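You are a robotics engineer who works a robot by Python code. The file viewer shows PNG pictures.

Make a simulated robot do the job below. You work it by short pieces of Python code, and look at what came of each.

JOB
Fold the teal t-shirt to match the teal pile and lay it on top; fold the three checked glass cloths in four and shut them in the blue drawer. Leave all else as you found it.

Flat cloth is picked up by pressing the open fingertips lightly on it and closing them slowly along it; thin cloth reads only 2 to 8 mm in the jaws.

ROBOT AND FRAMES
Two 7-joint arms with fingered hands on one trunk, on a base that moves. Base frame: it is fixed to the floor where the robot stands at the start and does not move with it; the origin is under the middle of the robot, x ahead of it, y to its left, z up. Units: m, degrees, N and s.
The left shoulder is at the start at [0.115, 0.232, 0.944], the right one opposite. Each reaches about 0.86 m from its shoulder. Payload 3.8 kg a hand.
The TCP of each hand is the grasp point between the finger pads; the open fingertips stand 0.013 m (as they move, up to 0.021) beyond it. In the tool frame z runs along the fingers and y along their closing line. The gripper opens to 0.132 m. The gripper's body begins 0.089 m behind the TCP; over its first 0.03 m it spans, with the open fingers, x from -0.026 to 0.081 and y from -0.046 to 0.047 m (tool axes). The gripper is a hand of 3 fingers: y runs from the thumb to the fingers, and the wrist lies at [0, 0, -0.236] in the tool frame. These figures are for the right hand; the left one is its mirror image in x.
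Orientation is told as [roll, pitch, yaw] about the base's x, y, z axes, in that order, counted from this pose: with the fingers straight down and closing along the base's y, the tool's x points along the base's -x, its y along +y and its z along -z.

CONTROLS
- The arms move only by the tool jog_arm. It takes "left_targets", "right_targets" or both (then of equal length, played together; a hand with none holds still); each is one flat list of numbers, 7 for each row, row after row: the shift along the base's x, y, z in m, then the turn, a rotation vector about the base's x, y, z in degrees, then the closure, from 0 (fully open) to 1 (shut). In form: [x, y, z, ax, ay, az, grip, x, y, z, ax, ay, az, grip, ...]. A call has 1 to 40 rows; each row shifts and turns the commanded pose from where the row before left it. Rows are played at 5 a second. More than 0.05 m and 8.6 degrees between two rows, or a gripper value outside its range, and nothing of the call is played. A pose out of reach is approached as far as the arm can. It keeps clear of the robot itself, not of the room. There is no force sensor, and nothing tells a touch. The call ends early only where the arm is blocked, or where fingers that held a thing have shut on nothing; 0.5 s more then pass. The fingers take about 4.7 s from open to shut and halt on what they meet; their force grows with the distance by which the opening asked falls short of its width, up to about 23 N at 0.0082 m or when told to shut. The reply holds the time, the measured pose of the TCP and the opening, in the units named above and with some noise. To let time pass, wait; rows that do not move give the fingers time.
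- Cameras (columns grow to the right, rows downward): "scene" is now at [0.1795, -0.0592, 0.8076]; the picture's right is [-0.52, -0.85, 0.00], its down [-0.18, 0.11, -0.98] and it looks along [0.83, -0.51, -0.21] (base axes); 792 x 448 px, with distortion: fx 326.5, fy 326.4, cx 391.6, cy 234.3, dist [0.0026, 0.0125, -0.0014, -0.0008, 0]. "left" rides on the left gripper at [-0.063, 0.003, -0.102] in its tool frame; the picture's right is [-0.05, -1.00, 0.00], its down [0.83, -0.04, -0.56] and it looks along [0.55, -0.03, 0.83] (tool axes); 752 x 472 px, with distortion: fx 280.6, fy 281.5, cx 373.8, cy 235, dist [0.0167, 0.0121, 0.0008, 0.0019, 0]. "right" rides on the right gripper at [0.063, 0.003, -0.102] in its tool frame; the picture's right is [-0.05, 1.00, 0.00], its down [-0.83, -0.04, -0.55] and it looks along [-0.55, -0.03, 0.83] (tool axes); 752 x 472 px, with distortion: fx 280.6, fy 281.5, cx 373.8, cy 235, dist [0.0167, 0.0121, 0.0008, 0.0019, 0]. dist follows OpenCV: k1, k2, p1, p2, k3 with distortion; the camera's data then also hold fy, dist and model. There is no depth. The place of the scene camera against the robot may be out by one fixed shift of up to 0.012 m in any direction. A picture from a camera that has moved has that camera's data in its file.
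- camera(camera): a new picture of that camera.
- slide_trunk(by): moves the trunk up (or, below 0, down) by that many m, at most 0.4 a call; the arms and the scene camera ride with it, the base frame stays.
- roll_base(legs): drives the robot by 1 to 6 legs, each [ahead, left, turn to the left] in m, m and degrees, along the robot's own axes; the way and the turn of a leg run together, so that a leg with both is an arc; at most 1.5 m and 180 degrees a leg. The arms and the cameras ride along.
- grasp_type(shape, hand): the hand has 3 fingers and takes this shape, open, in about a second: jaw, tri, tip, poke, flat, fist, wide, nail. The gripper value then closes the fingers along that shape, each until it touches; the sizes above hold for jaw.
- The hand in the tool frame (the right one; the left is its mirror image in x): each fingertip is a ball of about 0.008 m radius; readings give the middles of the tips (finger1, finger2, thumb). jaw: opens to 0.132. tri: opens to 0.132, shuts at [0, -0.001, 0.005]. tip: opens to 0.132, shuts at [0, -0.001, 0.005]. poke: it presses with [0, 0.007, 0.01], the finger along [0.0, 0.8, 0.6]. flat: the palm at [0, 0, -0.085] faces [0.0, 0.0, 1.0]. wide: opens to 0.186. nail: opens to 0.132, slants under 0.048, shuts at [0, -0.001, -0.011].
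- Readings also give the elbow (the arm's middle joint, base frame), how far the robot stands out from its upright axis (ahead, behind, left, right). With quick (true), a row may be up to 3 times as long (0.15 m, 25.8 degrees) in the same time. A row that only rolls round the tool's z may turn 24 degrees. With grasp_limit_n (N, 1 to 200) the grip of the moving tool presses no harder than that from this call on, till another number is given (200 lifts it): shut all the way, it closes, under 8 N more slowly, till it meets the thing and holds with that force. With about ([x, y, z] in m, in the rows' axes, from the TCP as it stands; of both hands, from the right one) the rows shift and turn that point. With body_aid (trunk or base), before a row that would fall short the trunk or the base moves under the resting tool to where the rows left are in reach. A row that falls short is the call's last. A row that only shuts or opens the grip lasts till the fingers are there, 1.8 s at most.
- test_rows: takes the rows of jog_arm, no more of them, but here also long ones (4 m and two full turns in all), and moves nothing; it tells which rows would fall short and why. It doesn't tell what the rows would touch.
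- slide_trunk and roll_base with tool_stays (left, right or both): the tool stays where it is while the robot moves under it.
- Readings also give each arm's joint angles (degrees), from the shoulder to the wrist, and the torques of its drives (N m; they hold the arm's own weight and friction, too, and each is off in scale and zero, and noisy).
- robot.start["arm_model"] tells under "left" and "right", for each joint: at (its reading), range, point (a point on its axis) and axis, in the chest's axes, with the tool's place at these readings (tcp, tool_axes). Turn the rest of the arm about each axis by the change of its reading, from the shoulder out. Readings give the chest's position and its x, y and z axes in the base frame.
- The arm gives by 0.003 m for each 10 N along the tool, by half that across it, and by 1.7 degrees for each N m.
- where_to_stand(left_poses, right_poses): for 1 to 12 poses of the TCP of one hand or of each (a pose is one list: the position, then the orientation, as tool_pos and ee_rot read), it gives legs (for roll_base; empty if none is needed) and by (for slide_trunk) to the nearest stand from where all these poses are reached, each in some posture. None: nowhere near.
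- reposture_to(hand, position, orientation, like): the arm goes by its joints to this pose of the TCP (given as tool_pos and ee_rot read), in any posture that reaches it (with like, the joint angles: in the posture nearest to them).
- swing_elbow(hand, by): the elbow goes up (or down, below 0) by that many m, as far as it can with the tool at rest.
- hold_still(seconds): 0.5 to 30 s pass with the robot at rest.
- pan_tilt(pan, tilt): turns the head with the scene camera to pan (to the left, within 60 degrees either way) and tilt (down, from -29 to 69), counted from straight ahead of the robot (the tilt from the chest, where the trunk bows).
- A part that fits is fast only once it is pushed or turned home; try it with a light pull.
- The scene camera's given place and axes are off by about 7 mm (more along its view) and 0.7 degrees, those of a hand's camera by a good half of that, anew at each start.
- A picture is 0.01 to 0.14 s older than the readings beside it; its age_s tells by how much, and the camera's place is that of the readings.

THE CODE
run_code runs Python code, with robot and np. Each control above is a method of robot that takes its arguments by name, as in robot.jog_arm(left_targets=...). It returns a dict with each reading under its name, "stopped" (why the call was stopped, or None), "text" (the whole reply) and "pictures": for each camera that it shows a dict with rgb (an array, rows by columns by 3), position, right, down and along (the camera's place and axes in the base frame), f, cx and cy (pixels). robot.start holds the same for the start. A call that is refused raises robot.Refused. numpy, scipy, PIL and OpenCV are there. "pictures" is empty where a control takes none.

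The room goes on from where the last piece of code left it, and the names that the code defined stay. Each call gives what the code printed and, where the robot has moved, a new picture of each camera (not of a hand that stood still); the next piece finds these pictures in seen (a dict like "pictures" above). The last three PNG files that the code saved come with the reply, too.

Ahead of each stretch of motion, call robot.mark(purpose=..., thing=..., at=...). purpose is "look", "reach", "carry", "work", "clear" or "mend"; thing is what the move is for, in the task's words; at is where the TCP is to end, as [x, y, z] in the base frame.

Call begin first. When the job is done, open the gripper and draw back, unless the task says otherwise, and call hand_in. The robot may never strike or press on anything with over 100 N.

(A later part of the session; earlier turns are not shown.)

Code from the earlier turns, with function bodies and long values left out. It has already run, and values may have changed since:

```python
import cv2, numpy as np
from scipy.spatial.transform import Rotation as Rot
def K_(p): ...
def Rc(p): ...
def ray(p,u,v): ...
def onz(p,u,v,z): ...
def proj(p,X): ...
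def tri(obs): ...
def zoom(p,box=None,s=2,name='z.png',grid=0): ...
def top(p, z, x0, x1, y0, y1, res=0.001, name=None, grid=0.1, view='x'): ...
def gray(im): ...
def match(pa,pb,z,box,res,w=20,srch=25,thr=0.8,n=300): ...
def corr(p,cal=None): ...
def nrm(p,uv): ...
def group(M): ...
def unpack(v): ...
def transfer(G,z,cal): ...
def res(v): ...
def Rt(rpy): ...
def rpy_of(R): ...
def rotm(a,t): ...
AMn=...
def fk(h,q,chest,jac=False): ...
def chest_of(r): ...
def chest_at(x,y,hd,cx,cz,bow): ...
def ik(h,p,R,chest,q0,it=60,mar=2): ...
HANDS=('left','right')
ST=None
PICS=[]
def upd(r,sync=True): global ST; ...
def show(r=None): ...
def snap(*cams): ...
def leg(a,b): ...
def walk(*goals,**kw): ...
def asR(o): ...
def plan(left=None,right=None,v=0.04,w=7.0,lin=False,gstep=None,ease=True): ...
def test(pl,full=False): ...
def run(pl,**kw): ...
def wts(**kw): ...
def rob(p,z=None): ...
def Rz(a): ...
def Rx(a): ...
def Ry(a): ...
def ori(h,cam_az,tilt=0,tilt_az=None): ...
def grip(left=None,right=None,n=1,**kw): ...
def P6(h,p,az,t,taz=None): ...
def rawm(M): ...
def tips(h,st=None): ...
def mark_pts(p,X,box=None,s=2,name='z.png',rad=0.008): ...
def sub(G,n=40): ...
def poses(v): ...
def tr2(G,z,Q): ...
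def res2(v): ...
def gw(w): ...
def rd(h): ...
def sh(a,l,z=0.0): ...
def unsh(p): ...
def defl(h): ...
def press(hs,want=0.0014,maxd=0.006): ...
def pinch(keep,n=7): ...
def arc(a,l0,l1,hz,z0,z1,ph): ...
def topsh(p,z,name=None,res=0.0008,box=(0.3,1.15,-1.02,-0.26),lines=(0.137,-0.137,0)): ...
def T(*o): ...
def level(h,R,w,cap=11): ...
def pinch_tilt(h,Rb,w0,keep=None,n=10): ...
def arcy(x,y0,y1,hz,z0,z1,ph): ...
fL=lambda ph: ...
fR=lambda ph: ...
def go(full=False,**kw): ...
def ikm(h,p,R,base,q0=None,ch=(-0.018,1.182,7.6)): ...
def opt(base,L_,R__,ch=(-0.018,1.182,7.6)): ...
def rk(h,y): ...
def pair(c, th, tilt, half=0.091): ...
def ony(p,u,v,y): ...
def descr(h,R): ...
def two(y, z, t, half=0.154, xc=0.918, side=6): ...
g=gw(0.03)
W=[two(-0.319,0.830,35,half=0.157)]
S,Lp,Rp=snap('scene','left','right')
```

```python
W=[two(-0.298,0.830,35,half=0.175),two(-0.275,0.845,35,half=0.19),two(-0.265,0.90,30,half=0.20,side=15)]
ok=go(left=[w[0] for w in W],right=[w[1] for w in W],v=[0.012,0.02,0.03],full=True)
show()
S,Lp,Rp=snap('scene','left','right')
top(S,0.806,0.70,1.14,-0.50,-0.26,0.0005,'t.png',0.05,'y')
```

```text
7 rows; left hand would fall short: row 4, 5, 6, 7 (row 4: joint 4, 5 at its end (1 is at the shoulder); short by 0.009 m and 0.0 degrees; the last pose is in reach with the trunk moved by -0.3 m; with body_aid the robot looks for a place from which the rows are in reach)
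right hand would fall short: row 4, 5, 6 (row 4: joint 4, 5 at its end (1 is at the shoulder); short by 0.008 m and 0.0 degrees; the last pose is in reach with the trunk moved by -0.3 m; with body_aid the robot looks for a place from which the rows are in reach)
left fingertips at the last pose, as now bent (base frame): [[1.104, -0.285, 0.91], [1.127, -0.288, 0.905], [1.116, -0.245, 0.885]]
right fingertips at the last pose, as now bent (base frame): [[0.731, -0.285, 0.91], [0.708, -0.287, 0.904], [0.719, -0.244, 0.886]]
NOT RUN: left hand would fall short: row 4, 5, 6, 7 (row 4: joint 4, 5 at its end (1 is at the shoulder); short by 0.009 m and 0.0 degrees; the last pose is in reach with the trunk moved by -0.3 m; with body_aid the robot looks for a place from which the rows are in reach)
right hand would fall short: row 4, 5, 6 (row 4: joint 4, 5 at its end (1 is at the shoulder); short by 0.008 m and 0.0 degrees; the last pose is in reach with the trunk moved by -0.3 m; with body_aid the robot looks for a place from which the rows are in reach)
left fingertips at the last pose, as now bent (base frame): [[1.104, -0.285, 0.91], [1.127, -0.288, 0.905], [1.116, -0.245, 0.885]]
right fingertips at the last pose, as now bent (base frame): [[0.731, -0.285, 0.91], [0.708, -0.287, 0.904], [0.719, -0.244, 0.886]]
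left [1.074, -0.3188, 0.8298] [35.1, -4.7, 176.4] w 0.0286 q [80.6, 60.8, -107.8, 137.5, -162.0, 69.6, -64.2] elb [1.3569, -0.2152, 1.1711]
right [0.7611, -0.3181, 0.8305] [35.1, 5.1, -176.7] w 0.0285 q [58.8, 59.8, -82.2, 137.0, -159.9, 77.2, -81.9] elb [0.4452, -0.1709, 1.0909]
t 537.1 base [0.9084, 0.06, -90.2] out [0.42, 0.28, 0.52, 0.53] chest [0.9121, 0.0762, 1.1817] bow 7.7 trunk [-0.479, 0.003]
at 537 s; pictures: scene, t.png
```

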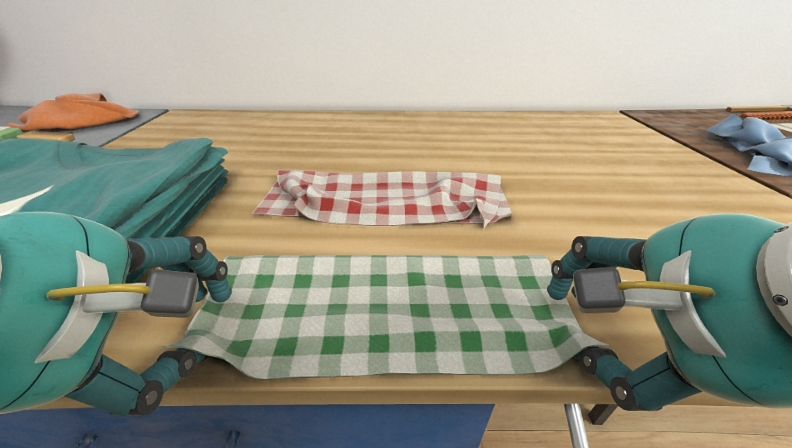

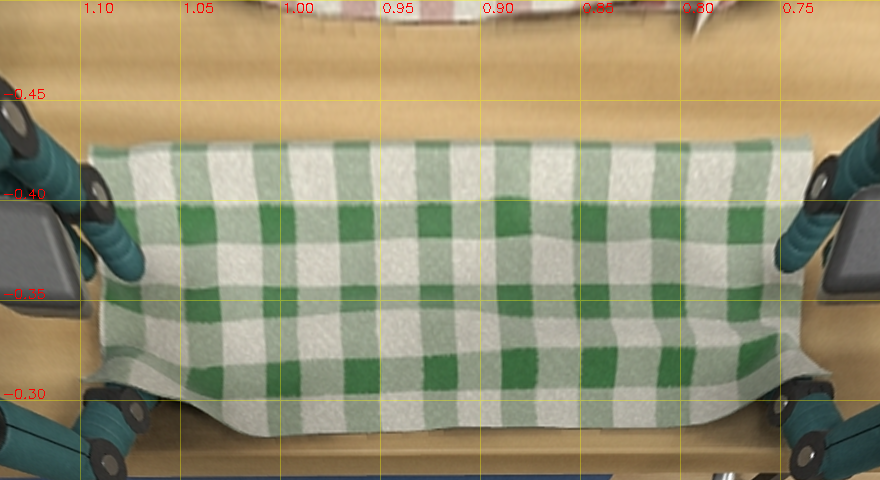

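```python
W=[two(-0.308,0.831,31,half=0.18,side=12),two(-0.302,0.845,26,half=0.20,side=20),two(-0.305,0.93,15,half=0.205,side=40)]
pl=plan(left=[w[0] for w in W],right=[w[1] for w in W],v=[0.012,0.02,0.035])
r=test(pl,True)
if 'every row' in r['text']: run(pl)
show()
S,Lp,Rp=snap('scene','left','right')
top(S,0.806,0.70,1.14,-0.50,-0.26,0.0005,'t.png',0.05,'y')
```

```text
8 rows; every row is in reach
left fingertips at the last pose, as now bent (base frame): [[1.11, -0.325, 0.94], [1.128, -0.329, 0.925], [1.119, -0.282, 0.921]]
right fingertips at the last pose, as now bent (base frame): [[0.726, -0.325, 0.94], [0.707, -0.328, 0.925], [0.715, -0.281, 0.922]]
left [1.1221, -0.3042, 0.9291] [19.5, -38.4, 167.5] w 0.0287 q [18.2, 76.9, -16.9, 125.9, -81.6, 55.3, -148.4] elb [1.461, -0.0239, 1.102]
right [0.7134, -0.3036, 0.9308] [19.6, 38.5, -167.4] w 0.0286 q [70.9, 94.3, -83.8, 128.5, -64.8, 27.6, -157.7] elb [0.3701, -0.0669, 1.2361]
t 541.6 base [0.9084, 0.06, -90.2] out [0.43, 0.28, 0.62, 0.62] chest [0.912, 0.0749, 1.1807] bow 8.1 trunk [-0.479, 0.003]
at 542 s; pictures: scene, right, left, t.png
```

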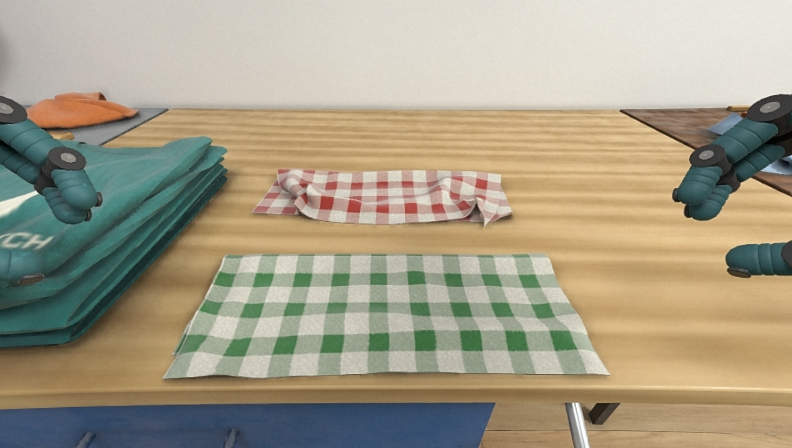

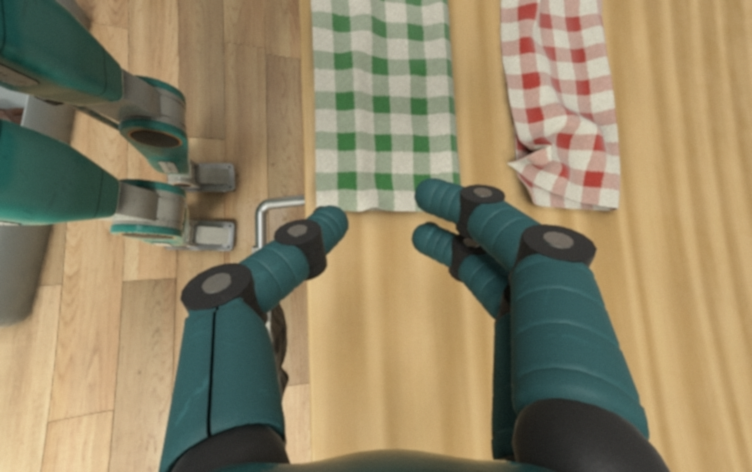

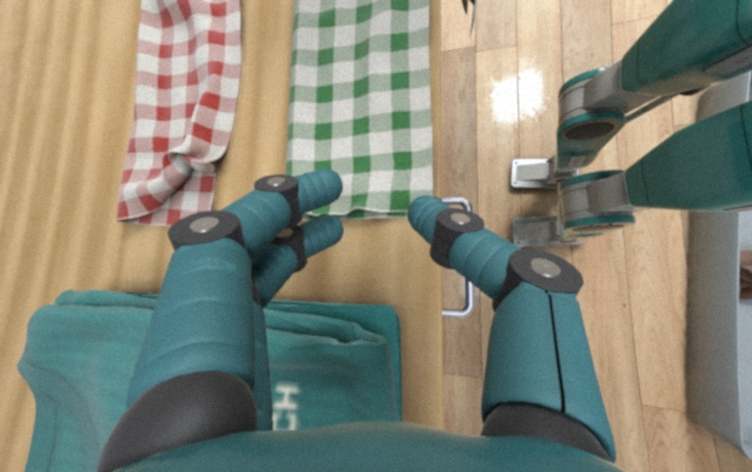

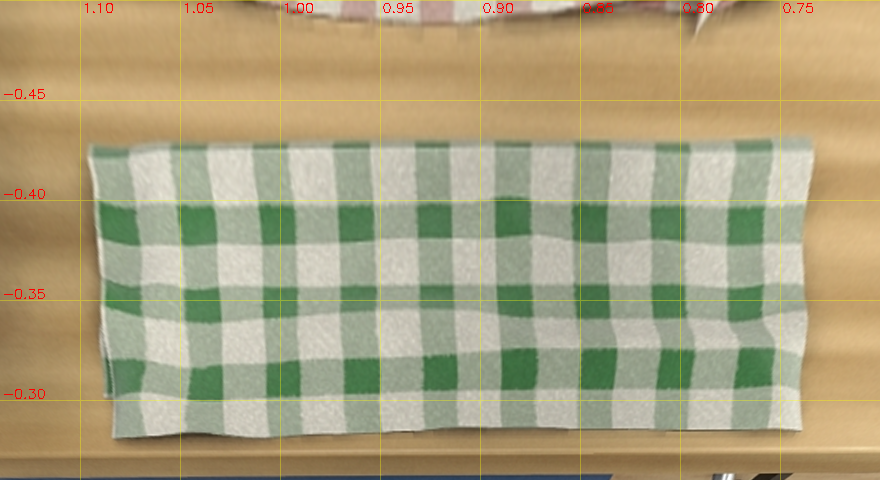

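```python
seenk=set()
for p in PICS:
    st=p['st'];x,y,hd=st['robot x, y, heading'];c=np.array(st['chest position']);k=round(c[2],2)
    if k in seenk or p['cam']!='scene': continue
    seenk.add(k)
    loc=Rz(-hd)@(c-[x,y,0]);cam=Rz(-hd)@(np.array(p['position'])-[x,y,0])
    print(np.round(loc,3),'bow %.1f'%np.degrees(np.arccos(st['chest axes'][2][2])),'cam',np.round(cam,3),st['stands out'],st['trunk travel left (down, up)'])
st=robot.start;print(st['chest position'],np.degrees(np.arccos(st['chest axes'][2][2])),st['trunk travel left (down, up)'],st['stands out'])
print(AMn['left']['P'],AMn['left']['tcp'])
```

```text
[-0.014  0.001  1.182] bow 7.7 cam [0.205 0.    1.028] [0.53, 0.28, 0.33, 0.57] [-0.479, 0.003]
[0.081 0.001 0.885] bow 39.5 cam [0.18  0.001 0.695] [0.66, 0.3, 0.44, 0.53] [-0.179, 0.302]
[0.13  0.001 0.712] bow 47.6 cam [0.197 0.001 0.525] [0.65, 0.29, 0.46, 0.54] [-0.004, 0.477]
[0.032 0.002 1.105] bow 23.3 cam [0.195 0.001 0.925] [0.63, 0.28, 0.54, 0.51] [-0.404, 0.077]
[0.068, -0.0001, 0.9352] 36.50547669500248 [-0.229, 0.253] [0.53, 0.3, 0.34, 0.59]
[[ 0.02    0.1739  0.    ]
 [ 0.033   0.2322  0.0345]
 [ 0.087   0.2569  0.1108]
 [ 0.2148  0.286   0.297 ]
 [ 0.2239  0.1922  0.3293]
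 [ 0.2082 -0.0089  0.346 ]
 [ 0.2408 -0.0089  0.3017]] [ 0.3484 -0.0087  0.1556]
at 542 s; pictures: none, as the robot has not moved
```

```python
def oriz(h,zdir,camdir):
    z=np.array(zdir,float);z/=np.linalg.norm(z);c=np.array(camdir,float);c-=z*(c@z);c/=np.linalg.norm(c)
    x=c*(1 if h=='right' else -1);return np.c_[x,np.cross(z,x),z]
def sideR(h,yaw,down,roll):
    # fingers point inward, swung by yaw toward the wall and pitched down; roll 0: camera on top, 90: camera to the wall
    s=-1 if h=='left' else 1
    z=np.array([s*np.cos(np.radians(yaw))*np.cos(np.radians(down)),-np.sin(np.radians(yaw))*np.cos(np.radians(down)),-np.sin(np.radians(down))])
    R=oriz(h,z,[0,0,1]);
    return Rot.from_rotvec(z*np.radians(roll)*s).as_matrix()@R
print(sideR('left',0,0,90)[:,0]*-1,sideR('right',0,0,90)[:,0])
CH={0:(-0.016,1.182,7.6),77:(0.032,1.105,23.3),160:(0.05,1.023,31),250:(0.068,0.935,36.5),300:(0.081,0.885,39.5)}
def chain(base,seq,xc=0.595):
    for h in HANDS:
        q=np.array(ST[h+'_joint angles']);s=1 if h=='left' else -1
        for (half,y,z,yaw,down,roll,ck) in seq:
            m,q,pts=ikm(h,(xc+s*half,y,z),sideR(h,yaw,down,roll),base,q0=q,ch=CH[ck])
            print(h[0],(half,y,z,yaw,down,roll,ck),'m',m,np.round(q).astype(int).tolist(),'elb',np.round(pts[3],2))
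seq=[(0.2,-0.2,0.9,25,35,0,0),(0.18,-0.19,0.65,25,15,0,250),(0.11,-0.228,0.565,25,5,0,250),(0.11,-0.18,0.62,15,10,45,250),(0.11,-0.18,0.75,10,25,90,250),(0.115,-0.2,0.85,10,35,90,250),(0.115,-0.2,1.1,10,35,90,0),(0.115,-0.35,1.05,10,40,90,0),(0.115,-0.55,0.95,10,45,90,0),(0.115,-0.36,0.83,10,45,90,0)]
chain((0.595,0.12,-90),seq)
```

```text
[-0. -1.  0.] [ 0. -1.  0.]
l (0.2, -0.2, 0.9, 25, 35, 0, 0) m 12 [-5, 74, -11, 132, -84, 35, -132] elb [1.15 0.12 1.08]
l (0.18, -0.19, 0.65, 25, 15, 0, 250) m 6 [-8, 36, 16, 136, -72, 54, -166] elb [1.03 0.2  0.72]
l (0.11, -0.228, 0.565, 25, 5, 0, 250) m 0 [5, 12, 8, 119, -86, 66, -170] elb [0.91 0.17 0.64]
l (0.11, -0.18, 0.62, 15, 10, 45, 250) m 12 [3, 20, 10, 130, -82, 71, -124] elb [0.95 0.18 0.66]
l (0.11, -0.18, 0.75, 10, 25, 90, 250) m 0 [-64, 108, 67, 142, 3, 19, -121] elb [ 1.14 -0.04  1.  ]
l (0.115, -0.2, 0.85, 10, 35, 90, 250) m 0 [-46, 103, 90, 142, -40, 38, -43] elb [ 1.14 -0.02  1.01]
l (0.115, -0.2, 1.1, 10, 35, 90, 0) m 12 [-54, 120, 64, 132, -27, 30, -59] elb [1.12 0.03 1.31]
l (0.115, -0.35, 1.05, 10, 40, 90, 0) m 2 [-64, 145, 63, 97, -11, 38, -79] elb [ 1.04 -0.09  1.31]
l (0.115, -0.55, 0.95, 10, 45, 90, 0) m 0 [-64, 145, 56, 91, -10, 29, -85] elb [ 1.04 -0.09  1.31]
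l (0.115, -0.36, 0.83, 10, 45, 90, 0) m 0 [-64, 145, 42, 112, 11, 13, -112] elb [ 1.04 -0.09  1.31]
r (0.2, -0.2, 0.9, 25, 35, 0, 0) m 12 [-5, 75, -12, 132, -83, 35, -133] elb [0.04 0.12 1.09]
r (0.18, -0.19, 0.65, 25, 15, 0, 250) m 6 [-7, 35, 16, 136, -72, 54, -166] elb [0.16 0.2  0.72]
r (0.11, -0.228, 0.565, 25, 5, 0, 250) m 0 [5, 12, 8, 119, -86, 66, -170] elb [0.28 0.17 0.64]
r (0.11, -0.18, 0.62, 15, 10, 45, 250) m 12 [3, 20, 10, 130, -82, 71, -124] elb [0.24 0.18 0.66]
r (0.11, -0.18, 0.75, 10, 25, 90, 250) m 0 [-64, 108, 67, 142, 3, 19, -121] elb [ 0.05 -0.04  1.  ]
r (0.115, -0.2, 0.85, 10, 35, 90, 250) m 0 [-46, 103, 90, 142, -40, 38, -43] elb [ 0.05 -0.02  1.01]
r (0.115, -0.2, 1.1, 10, 35, 90, 0) m 12 [-54, 120, 64, 132, -27, 30, -59] elb [0.07 0.03 1.31]
r (0.115, -0.35, 1.05, 10, 40, 90, 0) m 2 [-64, 145, 63, 97, -11, 38, -79] elb [ 0.15 -0.09  1.31]
r (0.115, -0.55, 0.95, 10, 45, 90, 0) m 0 [-64, 145, 56, 91, -10, 29, -85] elb [ 0.15 -0.09  1.31]
r (0.115, -0.36, 0.83, 10, 45, 90, 0) m 0 [-64, 145, 42, 112, 11, 13, -112] elb [ 0.15 -0.09  1.31]
at 542 s; pictures: none, as the robot has not moved
```

```python
from scipy.optimize import least_squares
def ikn(h,p,R,chest,q0):
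    lo,hi=AMn[h]['rng'].T;mid=(lo+hi)/2;hw=(hi-lo)/2;p=np.array(p,float)
    def res(q):
        a,B,pts=fk(h,q,chest)
        m=np.minimum(q-lo,hi-q)
        return np.r_[(p-a)*1000,Rot.from_matrix(R@B.T).as_rotvec()*250,0.04*np.maximum(0,30-m),0.002*(q-q0)]
    s=least_squares(res,np.clip(q0,lo+1,hi-1),bounds=(lo,hi),max_nfev=60)
    q=s.x;a,B,pts=fk(h,q,chest)
    return q,np.linalg.norm(p-a),np.minimum(q-lo,hi-q).min(),pts
def chain(base,seq,xc=0.595,hs=('left',),q00=None):
    for h in hs:
        q=np.array(ST[h+'_joint angles'] if q00 is None else q00,float);s=1 if h=='left' else -1
        for (half,y,z,yaw,down,roll,ck) in seq:
            q,e,m,pts=ikn(h,(xc+s*half,y,z),sideR(h,yaw,down,roll),chest_at(*base,*CH[ck]),q)
            print(h[0],(half,y,z,yaw,down,roll,ck),'e %.3f m %.0f'%(e,m),np.round(q).astype(int).tolist(),'elb',np.round(pts[3],2))
CH[120]=(0.042,1.063,27.5)
for ck in (77,120,160):
    seq=[(0.2,-0.2,0.9,25,35,0,0),(0.18,-0.19,0.65,25,15,10,ck),(0.11,-0.228,0.565,25,8,10,ck),(0.11,-0.18,0.62,15,10,45,ck),(0.11,-0.18,0.75,10,15,80,ck),(0.115,-0.2,0.85,10,20,90,ck),(0.115,-0.2,1.05,10,20,90,0),(0.115,-0.35,1.05,15,30,90,0),(0.115,-0.55,0.95,20,40,90,0),(0.115,-0.36,0.83,15,45,90,0)]
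    chain((0.595,0.13,-90),seq);print()
```

```text
l (0.2, -0.2, 0.9, 25, 35, 0, 0) e 0.000 m 14 [-4, 68, -7, 130, -87, 43, -131] elb [1.14 0.13 1.05]
l (0.18, -0.19, 0.65, 25, 15, 10, 77) e 0.008 m 0 [-1, 10, 16, 103, -90, 77, -172] elb [0.9  0.18 0.8 ]
l (0.11, -0.228, 0.565, 25, 8, 10, 77) e 0.031 m 0 [7, 13, 0, 89, -90, 60, -172] elb [0.91 0.14 0.79]
l (0.11, -0.18, 0.62, 15, 10, 45, 77) e 0.000 m 20 [5, 7, 10, 88, -88, 82, -152] elb [0.88 0.15 0.78]
l (0.11, -0.18, 0.75, 10, 15, 80, 77) e 0.000 m 26 [3, 17, 7, 118, -89, 80, -89] elb [0.93 0.16 0.8 ]
l (0.115, -0.2, 0.85, 10, 20, 90, 77) e 0.000 m 11 [9, 36, 5, 133, -85, 69, -54] elb [1.03 0.1  0.84]
l (0.115, -0.2, 1.05, 10, 20, 90, 0) e 0.000 m 11 [15, 50, 2, 133, -76, 65, -35] elb [1.08 0.05 0.98]
l (0.115, -0.35, 1.05, 15, 30, 90, 0) e 0.000 m 37 [41, 47, -11, 107, -84, 72, -33] elb [ 1.04 -0.08  1.02]
l (0.115, -0.55, 0.95, 20, 40, 90, 0) e 0.000 m 39 [72, 33, -34, 41, -82, 68, -64] elb [ 0.92 -0.19  1.1 ]
l (0.115, -0.36, 0.83, 15, 45, 90, 0) e 0.000 m 51 [42, 49, -41, 93, -91, 54, -45] elb [ 1.04 -0.07  1.01]

l (0.2, -0.2, 0.9, 25, 35, 0, 0) e 0.000 m 14 [-4, 68, -7, 130, -87, 43, -131] elb [1.14 0.13 1.05]
l (0.18, -0.19, 0.65, 25, 15, 10, 120) e 0.000 m 1 [1, 7, 21, 110, -90, 82, -171] elb [0.89 0.19 0.76]
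l (0.11, -0.228, 0.565, 25, 8, 10, 120) e 0.022 m 0 [8, 11, 5, 96, -90, 65, -172] elb [0.9  0.14 0.74]
l (0.11, -0.18, 0.62, 15, 10, 45, 120) e 0.000 m 27 [5, 7, 11, 100, -88, 82, -145] elb [0.88 0.16 0.75]
l (0.11, -0.18, 0.75, 10, 15, 80, 120) e 0.000 m 17 [5, 23, 7, 127, -86, 76, -81] elb [0.96 0.15 0.77]
l (0.115, -0.2, 0.85, 10, 20, 90, 120) e 0.000 m 5 [13, 48, 7, 139, -79, 60, -47] elb [1.08 0.08 0.83]
l (0.115, -0.2, 1.05, 10, 20, 90, 0) e 0.000 m 11 [15, 53, 1, 133, -74, 61, -36] elb [1.09 0.05 0.99]
l (0.115, -0.35, 1.05, 15, 30, 90, 0) e 0.000 m 37 [42, 50, -13, 107, -83, 69, -33] elb [ 1.05 -0.07  1.03]
l (0.115, -0.55, 0.95, 20, 40, 90, 0) e 0.000 m 39 [72, 33, -37, 41, -80, 67, -64] elb [ 0.93 -0.19  1.1 ]
l (0.115, -0.36, 0.83, 15, 45, 90, 0) e 0.000 m 50 [43, 50, -43, 94, -90, 53, -45] elb [ 1.05 -0.07  1.02]

l (0.2, -0.2, 0.9, 25, 35, 0, 0) e 0.000 m 14 [-4, 68, -7, 130, -87, 43, -131] elb [1.14 0.13 1.05]
l (0.18, -0.19, 0.65, 25, 15, 10, 160) e 0.000 m 8 [2, 7, 24, 119, -89, 83, -164] elb [0.89 0.19 0.72]
l (0.11, -0.228, 0.565, 25, 8, 10, 160) e 0.013 m 0 [9, 8, 10, 102, -90, 69, -172] elb [0.88 0.15 0.7 ]
l (0.11, -0.18, 0.62, 15, 10, 45, 160) e 0.000 m 34 [5, 13, 8, 110, -84, 76, -138] elb [0.91 0.17 0.72]
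l (0.11, -0.18, 0.75, 10, 15, 80, 160) e 0.000 m 10 [7, 31, 8, 134, -82, 69, -74] elb [1.01 0.14 0.75]
l (0.115, -0.2, 0.85, 10, 20, 90, 160) e 0.000 m 0 [12, 71, 8, 144, -67, 41, -48] elb [1.14 0.05 0.9 ]
l (0.115, -0.2, 1.05, 10, 20, 90, 0) e 0.000 m 11 [16, 62, -5, 133, -68, 52, -40] elb [1.12 0.05 1.03]
l (0.115, -0.35, 1.05, 15, 30, 90, 0) e 0.000 m 37 [44, 56, -20, 107, -77, 62, -34] elb [ 1.07 -0.07  1.06]
l (0.115, -0.55, 0.95, 20, 40, 90, 0) e 0.000 m 39 [73, 35, -41, 41, -75, 66, -65] elb [ 0.93 -0.19  1.11]
l (0.115, -0.36, 0.83, 15, 45, 90, 0) e 0.000 m 50 [45, 52, -46, 94, -88, 50, -45] elb [ 1.05 -0.08  1.03]
at 542 s; pictures: none, as the robot has not moved
```

```python
robot.mark(purpose='reach',thing='grey checked glass cloth',at=[0.70,-0.228,0.565])
walk((0.595,0.13,-90))
upd(robot.pan_tilt(pan=0,tilt=52))
show()
S,Lp,Rp=snap('scene','left','right')
zoom(S,None,1.6,'s.png')
```

```text
left [0.8119, -0.2336, 0.9291] [19.5, -38.3, 167.8] w 0.0287 q [18.2, 76.9, -16.9, 125.9, -81.7, 55.3, -148.4] elb [1.15, 0.049, 1.102]
right [0.403, -0.2353, 0.9307] [19.6, 38.5, -167.2] w 0.0286 q [70.9, 94.3, -83.7, 128.5, -64.7, 27.6, -157.7] elb [0.058, -0.001, 1.236]
t 546.2 base [0.6008, 0.1305, -90.1] out [0.43, 0.28, 0.62, 0.62] chest [0.6, 0.1445, 1.1803] bow 8.1 trunk [-0.478, 0.004]
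at 546 s; pictures: scene, right, left, s.png
```

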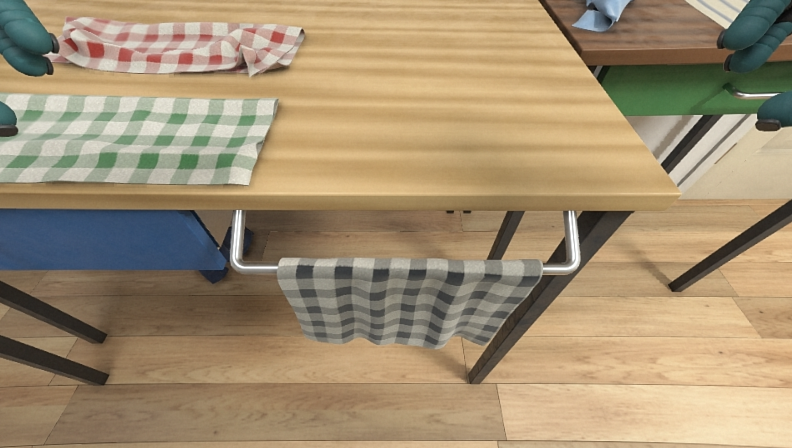

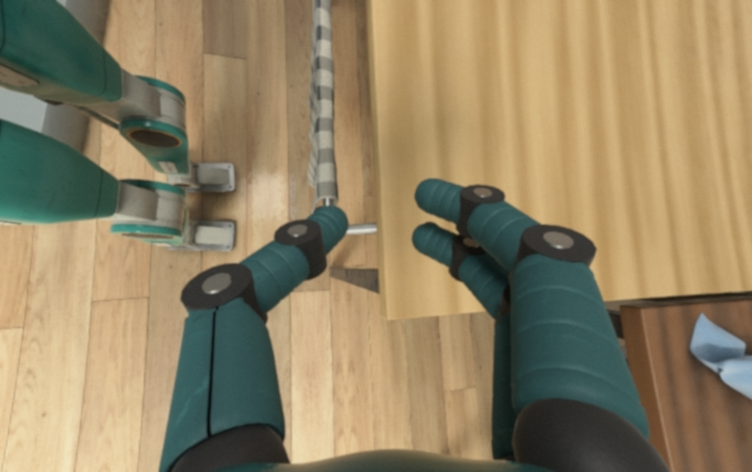

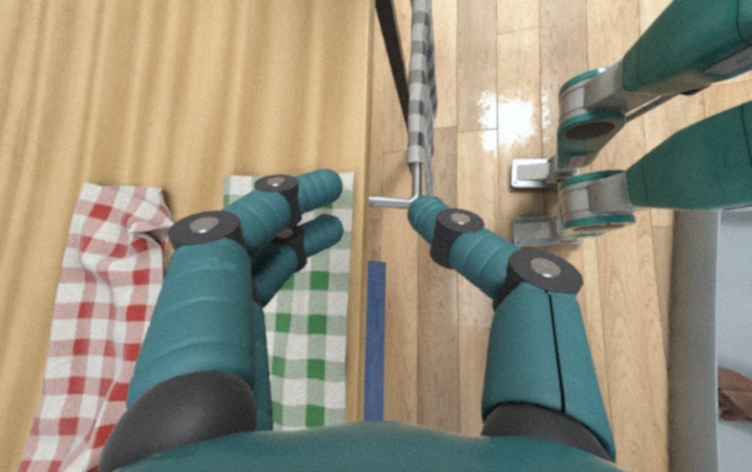

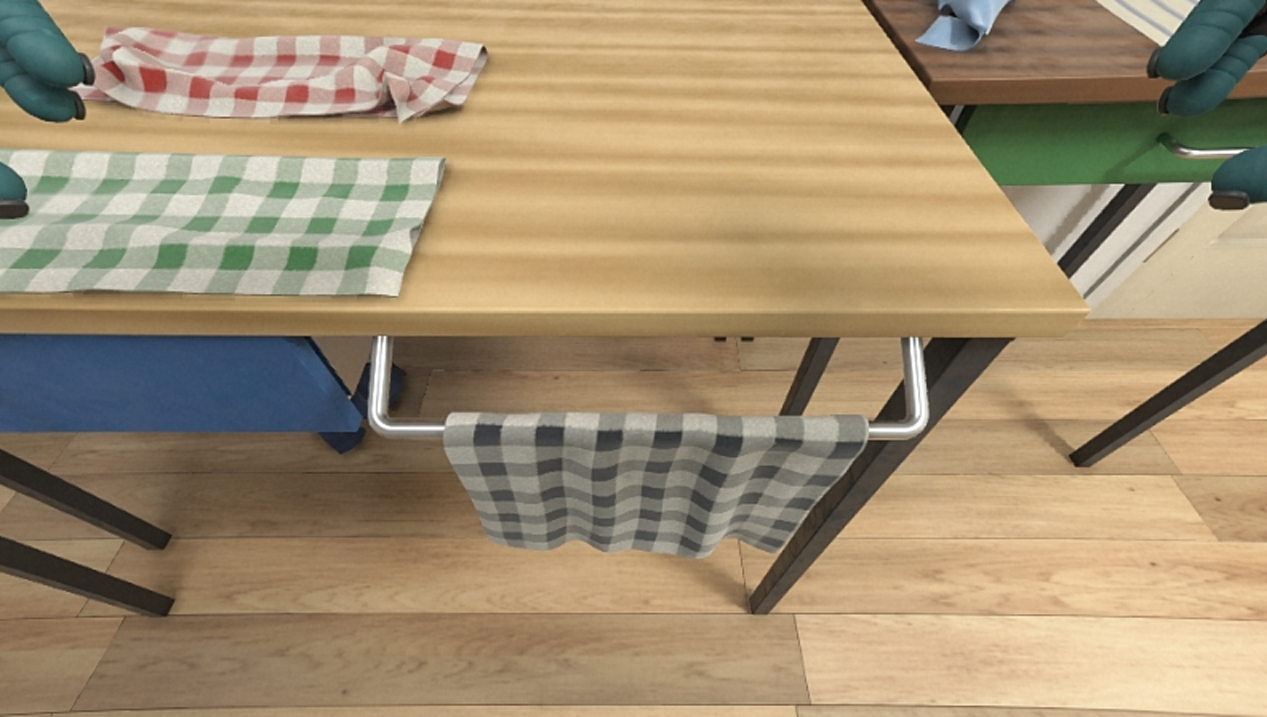

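```python
zoom(S,(260,240,560,370),4,'s.png',20)
SG=S
for uv in [(278,263),(543,266),(305,340),(490,344),(440,348)]:
    print(uv,ony(S,*uv,-0.222))
# earlier pictures that show the cloth from low down
cands=[]
for i,p in enumerate(PICS):
    try:
        u=proj(p,np.array([0.595,-0.225,0.56]))
    except Exception as e:
        print(e);break
    u=np.ravel(u);d=np.array([0.595,-0.225,0.56])-np.array(p['position'])
    if d@np.array(p['along'])>0.1 and 0<u[0]<750 and 0<u[1]<450 and p['position'][2]<0.97: cands.append((i,p['cam'],np.round(p['position'],2).tolist(),np.round(u).tolist()))
print(len(cands));[print(c) for c in cands[:14]]
```

```text
(278, 263) [ 0.7034 -0.222   0.7643]
(543, 266) [ 0.4591 -0.222   0.7626]
(305, 340) [ 0.7206 -0.222   0.561 ]
(490, 344) [ 0.4563 -0.222   0.5504]
(440, 348) [ 0.526  -0.222   0.5312]
53
(15, 'scene', [0.48, 0.35, 0.93], [739.0, 260.0])
(23, 'left', [0.65, -0.42, 0.94], [366.0, 207.0])
(26, 'left', [0.65, -0.42, 0.92], [365.0, 214.0])
(27, 'left', [0.65, -0.42, 0.91], [366.0, 215.0])
(31, 'left', [1.04, -0.36, 0.94], [256.0, 300.0])
(32, 'right', [0.44, -0.35, 0.94], [446.0, 187.0])
(33, 'left', [1.05, -0.38, 0.91], [240.0, 311.0])
(34, 'right', [0.44, -0.37, 0.92], [463.0, 194.0])
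(36, 'left', [1.08, -0.53, 0.93], [300.0, 262.0])
(42, 'left', [1.07, -0.43, 0.94], [215.0, 304.0])
(45, 'left', [1.09, -0.55, 0.92], [144.0, 308.0])
(50, 'left', [1.05, -0.45, 0.95], [210.0, 294.0])
(51, 'right', [0.37, -0.64, 0.95], [606.0, 238.0])
(53, 'left', [1.08, -0.41, 0.93], [242.0, 321.0])
at 546 s; pictures: s.png
```

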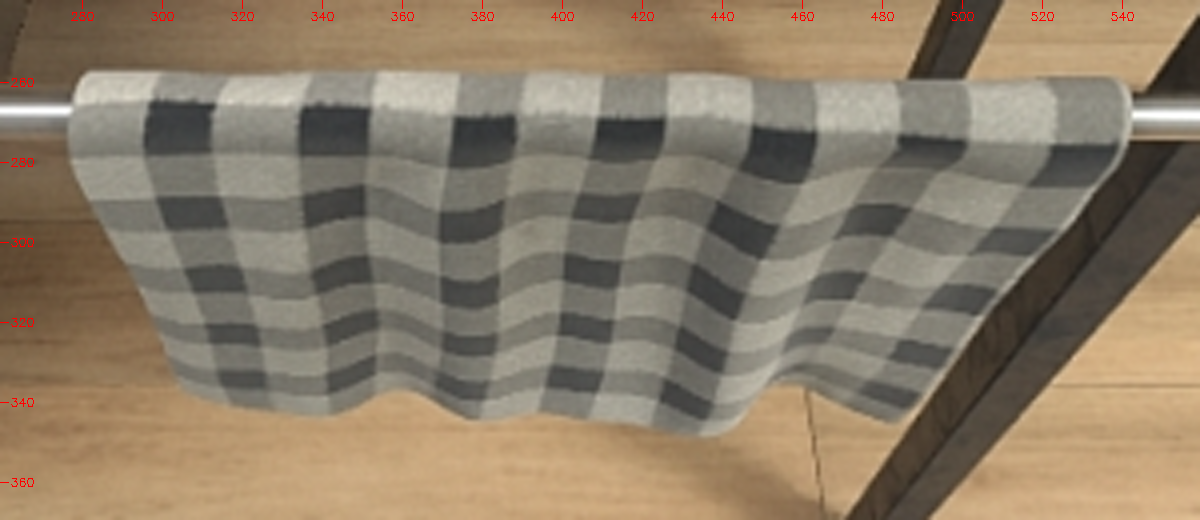

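```python
print(T((SG,278,265),(Lp,415,162)),T((SG,542,266),(Rp,326,198)))
g=gw(0.05)
L=[((0.815,-0.175,0.89),sideR('left',25,38,12),g),((0.815,-0.165,0.80),sideR('left',25,20,30),g)]
R_=[((0.37,-0.175,0.89),sideR('right',25,38,12),g),((0.365,-0.165,0.80),sideR('right',25,20,30),g)]
pl=plan(left=L,right=R_);r=test(pl,True)
```

```text
[ 0.7151 -0.2352  0.7364] sh [0.3504 0.23  ] [[-1.3, 1.6], [-1.4, -1.0]]
[ 0.4578 -0.2232  0.7593] sh [0.0931 0.2433] [[0.7, 0.8], [0.7, -0.5]]
[ 0.7151 -0.2352  0.7364] [ 0.4578 -0.2232  0.7593]
11 rows; every row is in reach
left fingertips at the last pose, as now bent (base frame): [[0.822, -0.19, 0.798], [0.824, -0.177, 0.778], [0.799, -0.15, 0.811]]
right fingertips at the last pose, as now bent (base frame): [[0.359, -0.19, 0.797], [0.358, -0.175, 0.778], [0.381, -0.149, 0.81]]
at 546 s; pictures: scene
```

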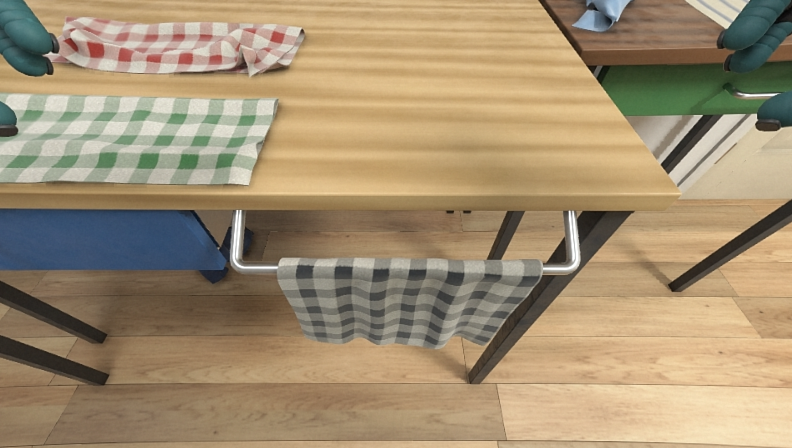

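```python
run(pl)
upd(robot.slide_trunk(by=-0.2))
show()
S,Lp,Rp=snap('scene','left','right')
zoom(S,None,1.6,'s.png')
```

```text
left [0.8154, -0.1654, 0.6018] [-54.0, -54.2, -95.6] w 0.0485 q [-9.2, 40.6, 7.9, 120.3, -67.0, 51.2, -152.3] elb [1.0561, 0.208, 0.7789]
right [0.3652, -0.1647, 0.6012] [-53.9, 54.6, 95.8] w 0.0484 q [-10.7, 46.0, 7.3, 117.9, -58.9, 49.1, -158.5] elb [0.1219, 0.2, 0.7999]
t 552.7 base [0.6008, 0.1305, -90.1] out [0.35, 0.29, 0.53, 0.55] chest [0.6, 0.0716, 0.9803] bow 33.9 trunk [-0.278, 0.204]
at 553 s; pictures: scene, right, left, s.png
```

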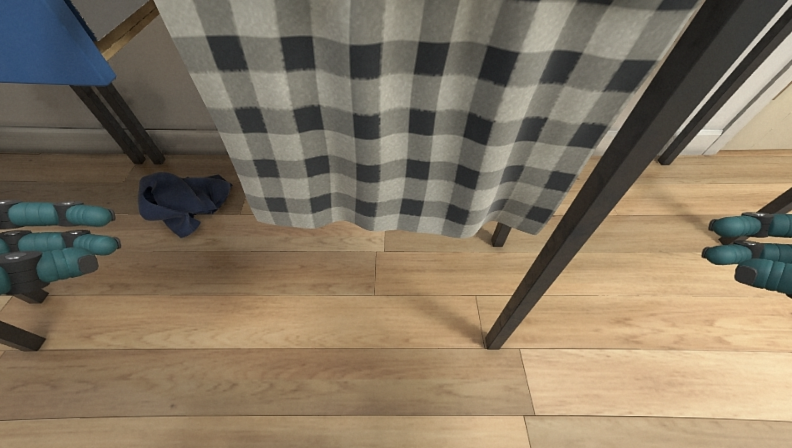

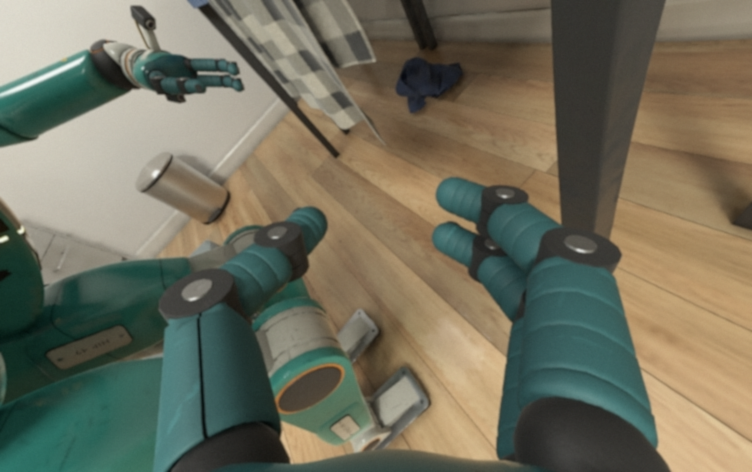

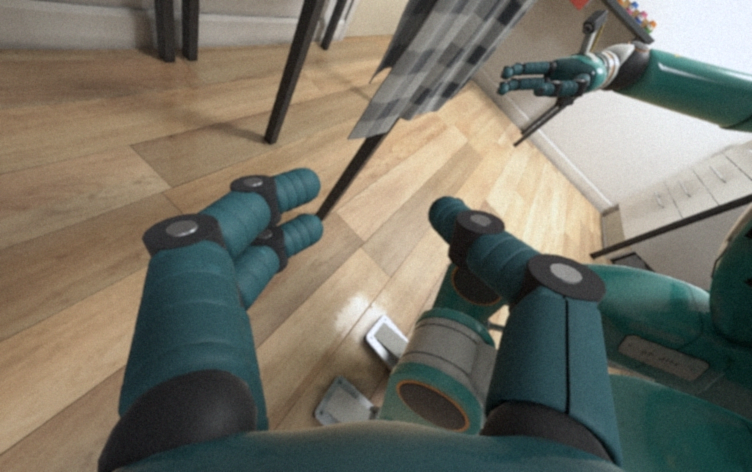

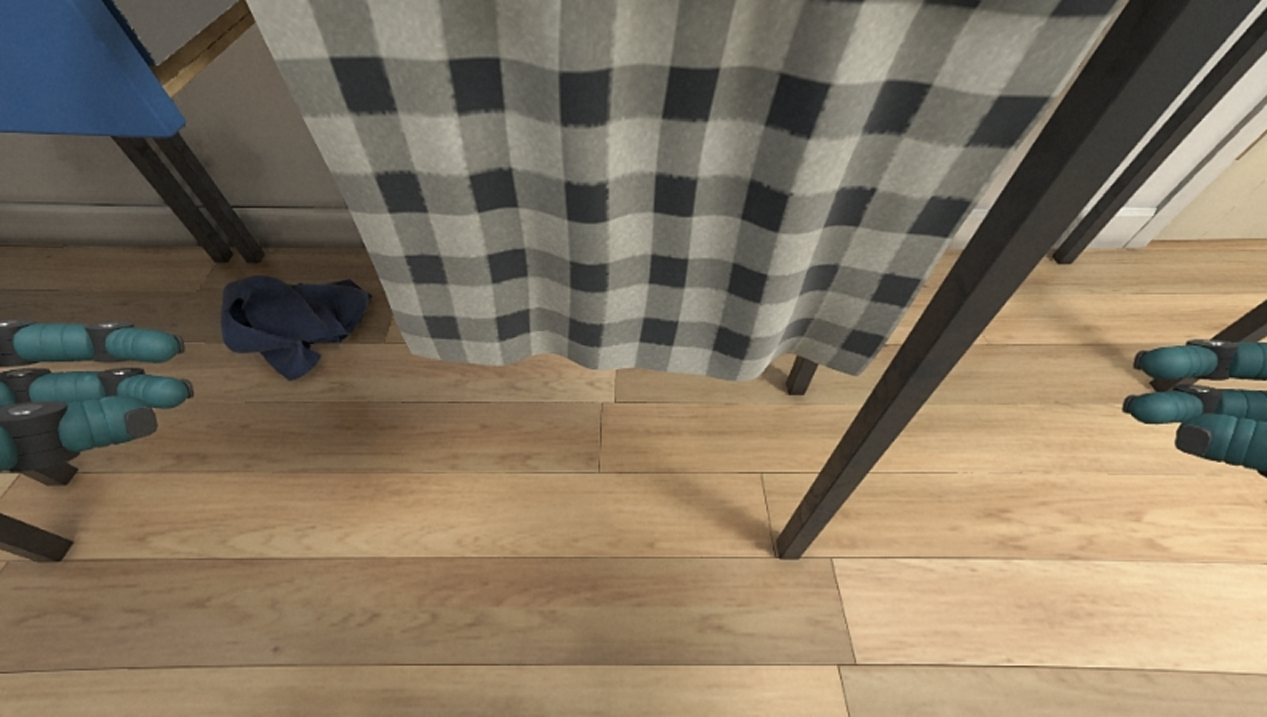

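```python
zoom(Lp,(300,0,500,200),5,'l.png',20);zoom(Rp,(240,0,440,200),5,'r.png',20);zoom(S,(220,120,600,260),3,'s.png',20)
cl=T((S,257,221),(Lp,348,137));cr=T((S,537,235),(Rp,385,143))
```

```text
[ 0.7232 -0.2292  0.5527] sh [0.3585 0.2359] [[-0.0, 0.3], [-0.1, -0.3]]
[ 0.4696 -0.217   0.5547] sh [0.1049 0.2494] [[-0.4, -2.4], [-0.6, 2.8]]
at 553 s; pictures: l.png, r.png, s.png
```

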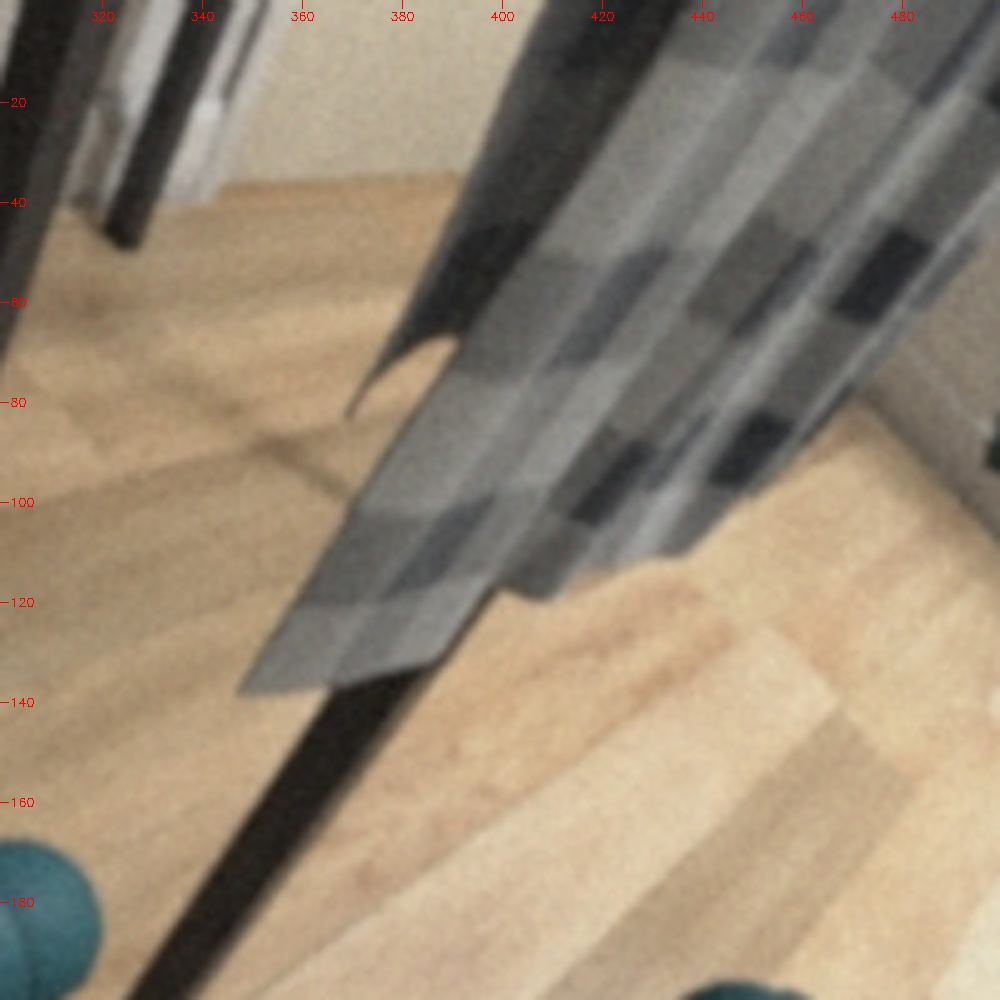

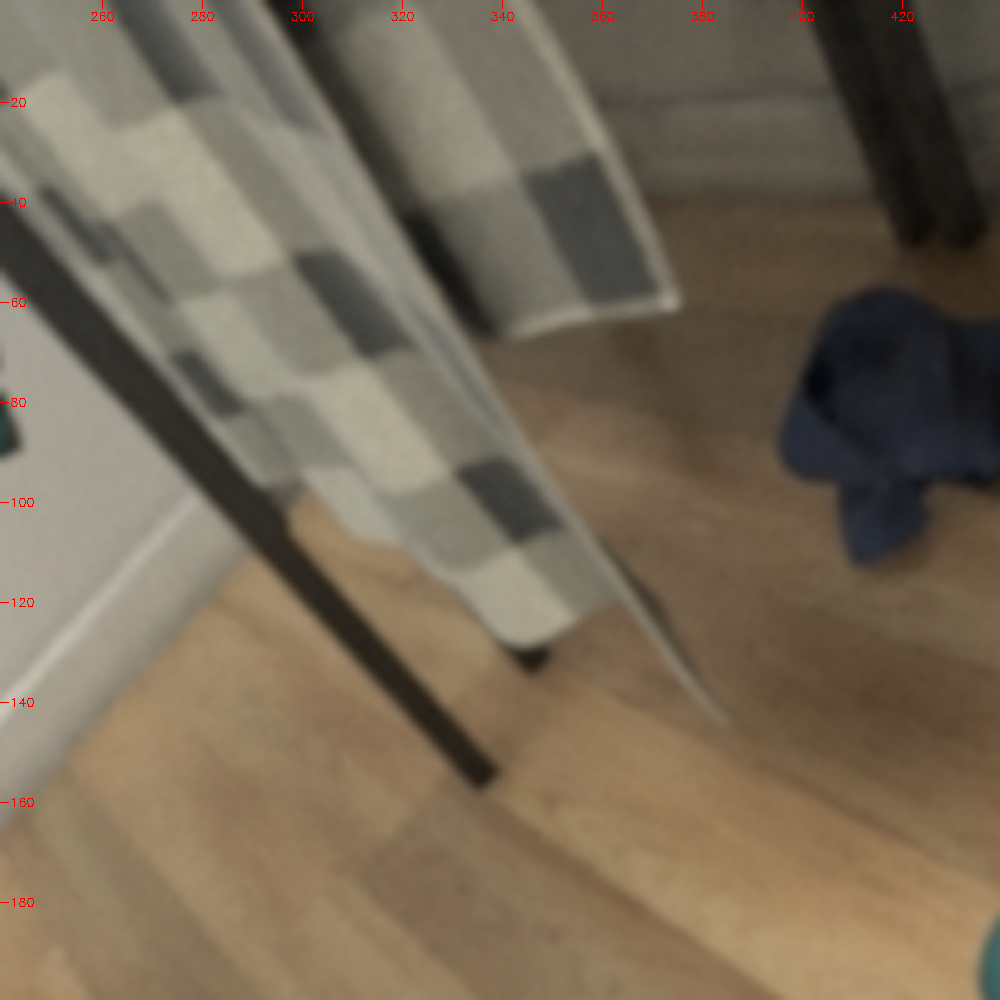

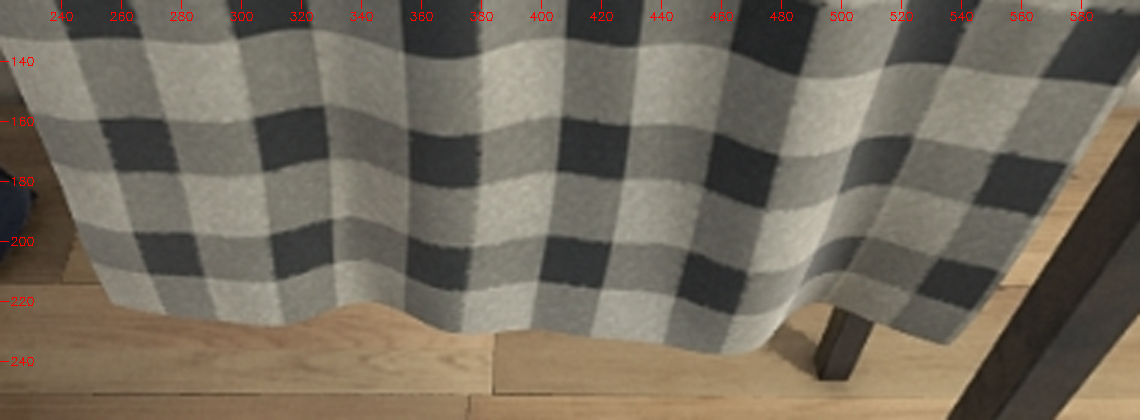

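```python
T((S,115,82),(SG,228,270))
RL=sideR('left',14,8,28);RR=sideR('right',25,8,28)
L=[((0.765,-0.215,0.577),RL),((0.738,-0.227,0.574),RL),((0.705,-0.225,0.573),RL)]
R_=[((0.425,-0.197,0.578),RR),((0.455,-0.212,0.575),RR),((0.486,-0.226,0.574),RR)]
pl=plan(left=L,right=R_,v=[0.03,0.02,0.012]);r=test(pl,True)
for h,w in(('left',L[-1]),('right',R_[-1])):
    s=-1 if h=='left' else 1
    print(h,'cam',np.array(w[0])+w[1]@[0.081*s,0,-0.102],'wrist',np.array(w[0])+w[1]@[0,0,-0.236])
```

```text
[ 0.8098 -0.28    0.6547] sh [0.4448 0.1847] [[-0.8, 0.2], [0.4, -0.2]]
9 rows; every row is in reach
left fingertips at the last pose, as now bent (base frame): [[0.709, -0.259, 0.567], [0.709, -0.247, 0.546], [0.692, -0.197, 0.587]]
right fingertips at the last pose, as now bent (base frame): [[0.476, -0.259, 0.568], [0.478, -0.247, 0.547], [0.504, -0.201, 0.589]]
left cam [ 0.8025 -0.2399  0.658 ] wrist [ 0.9318 -0.1685  0.6058]
right cam [ 0.3874 -0.222   0.659 ] wrist [ 0.2742 -0.1272  0.6068]
at 553 s; pictures: scene
```

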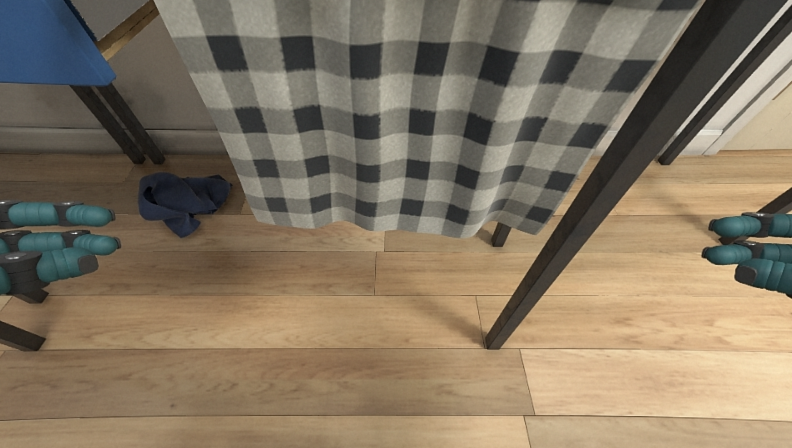

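```python
L=[((0.765,-0.215,0.579),RL),((0.738,-0.227,0.576),RL),((0.705,-0.225,0.575),RL)]
R_=[((0.425,-0.197,0.580),RR),((0.455,-0.212,0.577),RR),((0.486,-0.226,0.576),RR)]
go(left=L,right=R_,v=[0.03,0.02,0.012])
show()
S,Lp,Rp=snap('scene','left','right')
zoom(S,(150,100,650,320),2.5,'s.png',20)
```

```text
left [0.705, -0.2248, 0.5742] [-73.5, -61.3, -90.5] w 0.0485 q [14.1, 31.6, -7.0, 103.1, -66.7, 58.1, -161.4] elb [1.004, 0.109, 0.693]
right [0.4865, -0.2262, 0.5752] [-73.4, 60.6, 79.7] w 0.0484 q [7.4, 29.3, -6.1, 108.3, -67.1, 47.9, -161.5] elb [0.2041, 0.1481, 0.7]
t 554.7 base [0.6008, 0.1305, -90.1] out [0.41, 0.29, 0.48, 0.47] chest [0.5997, 0.0716, 0.9815] bow 33.8 trunk [-0.278, 0.204]
at 555 s; pictures: scene, right, left, s.png
```

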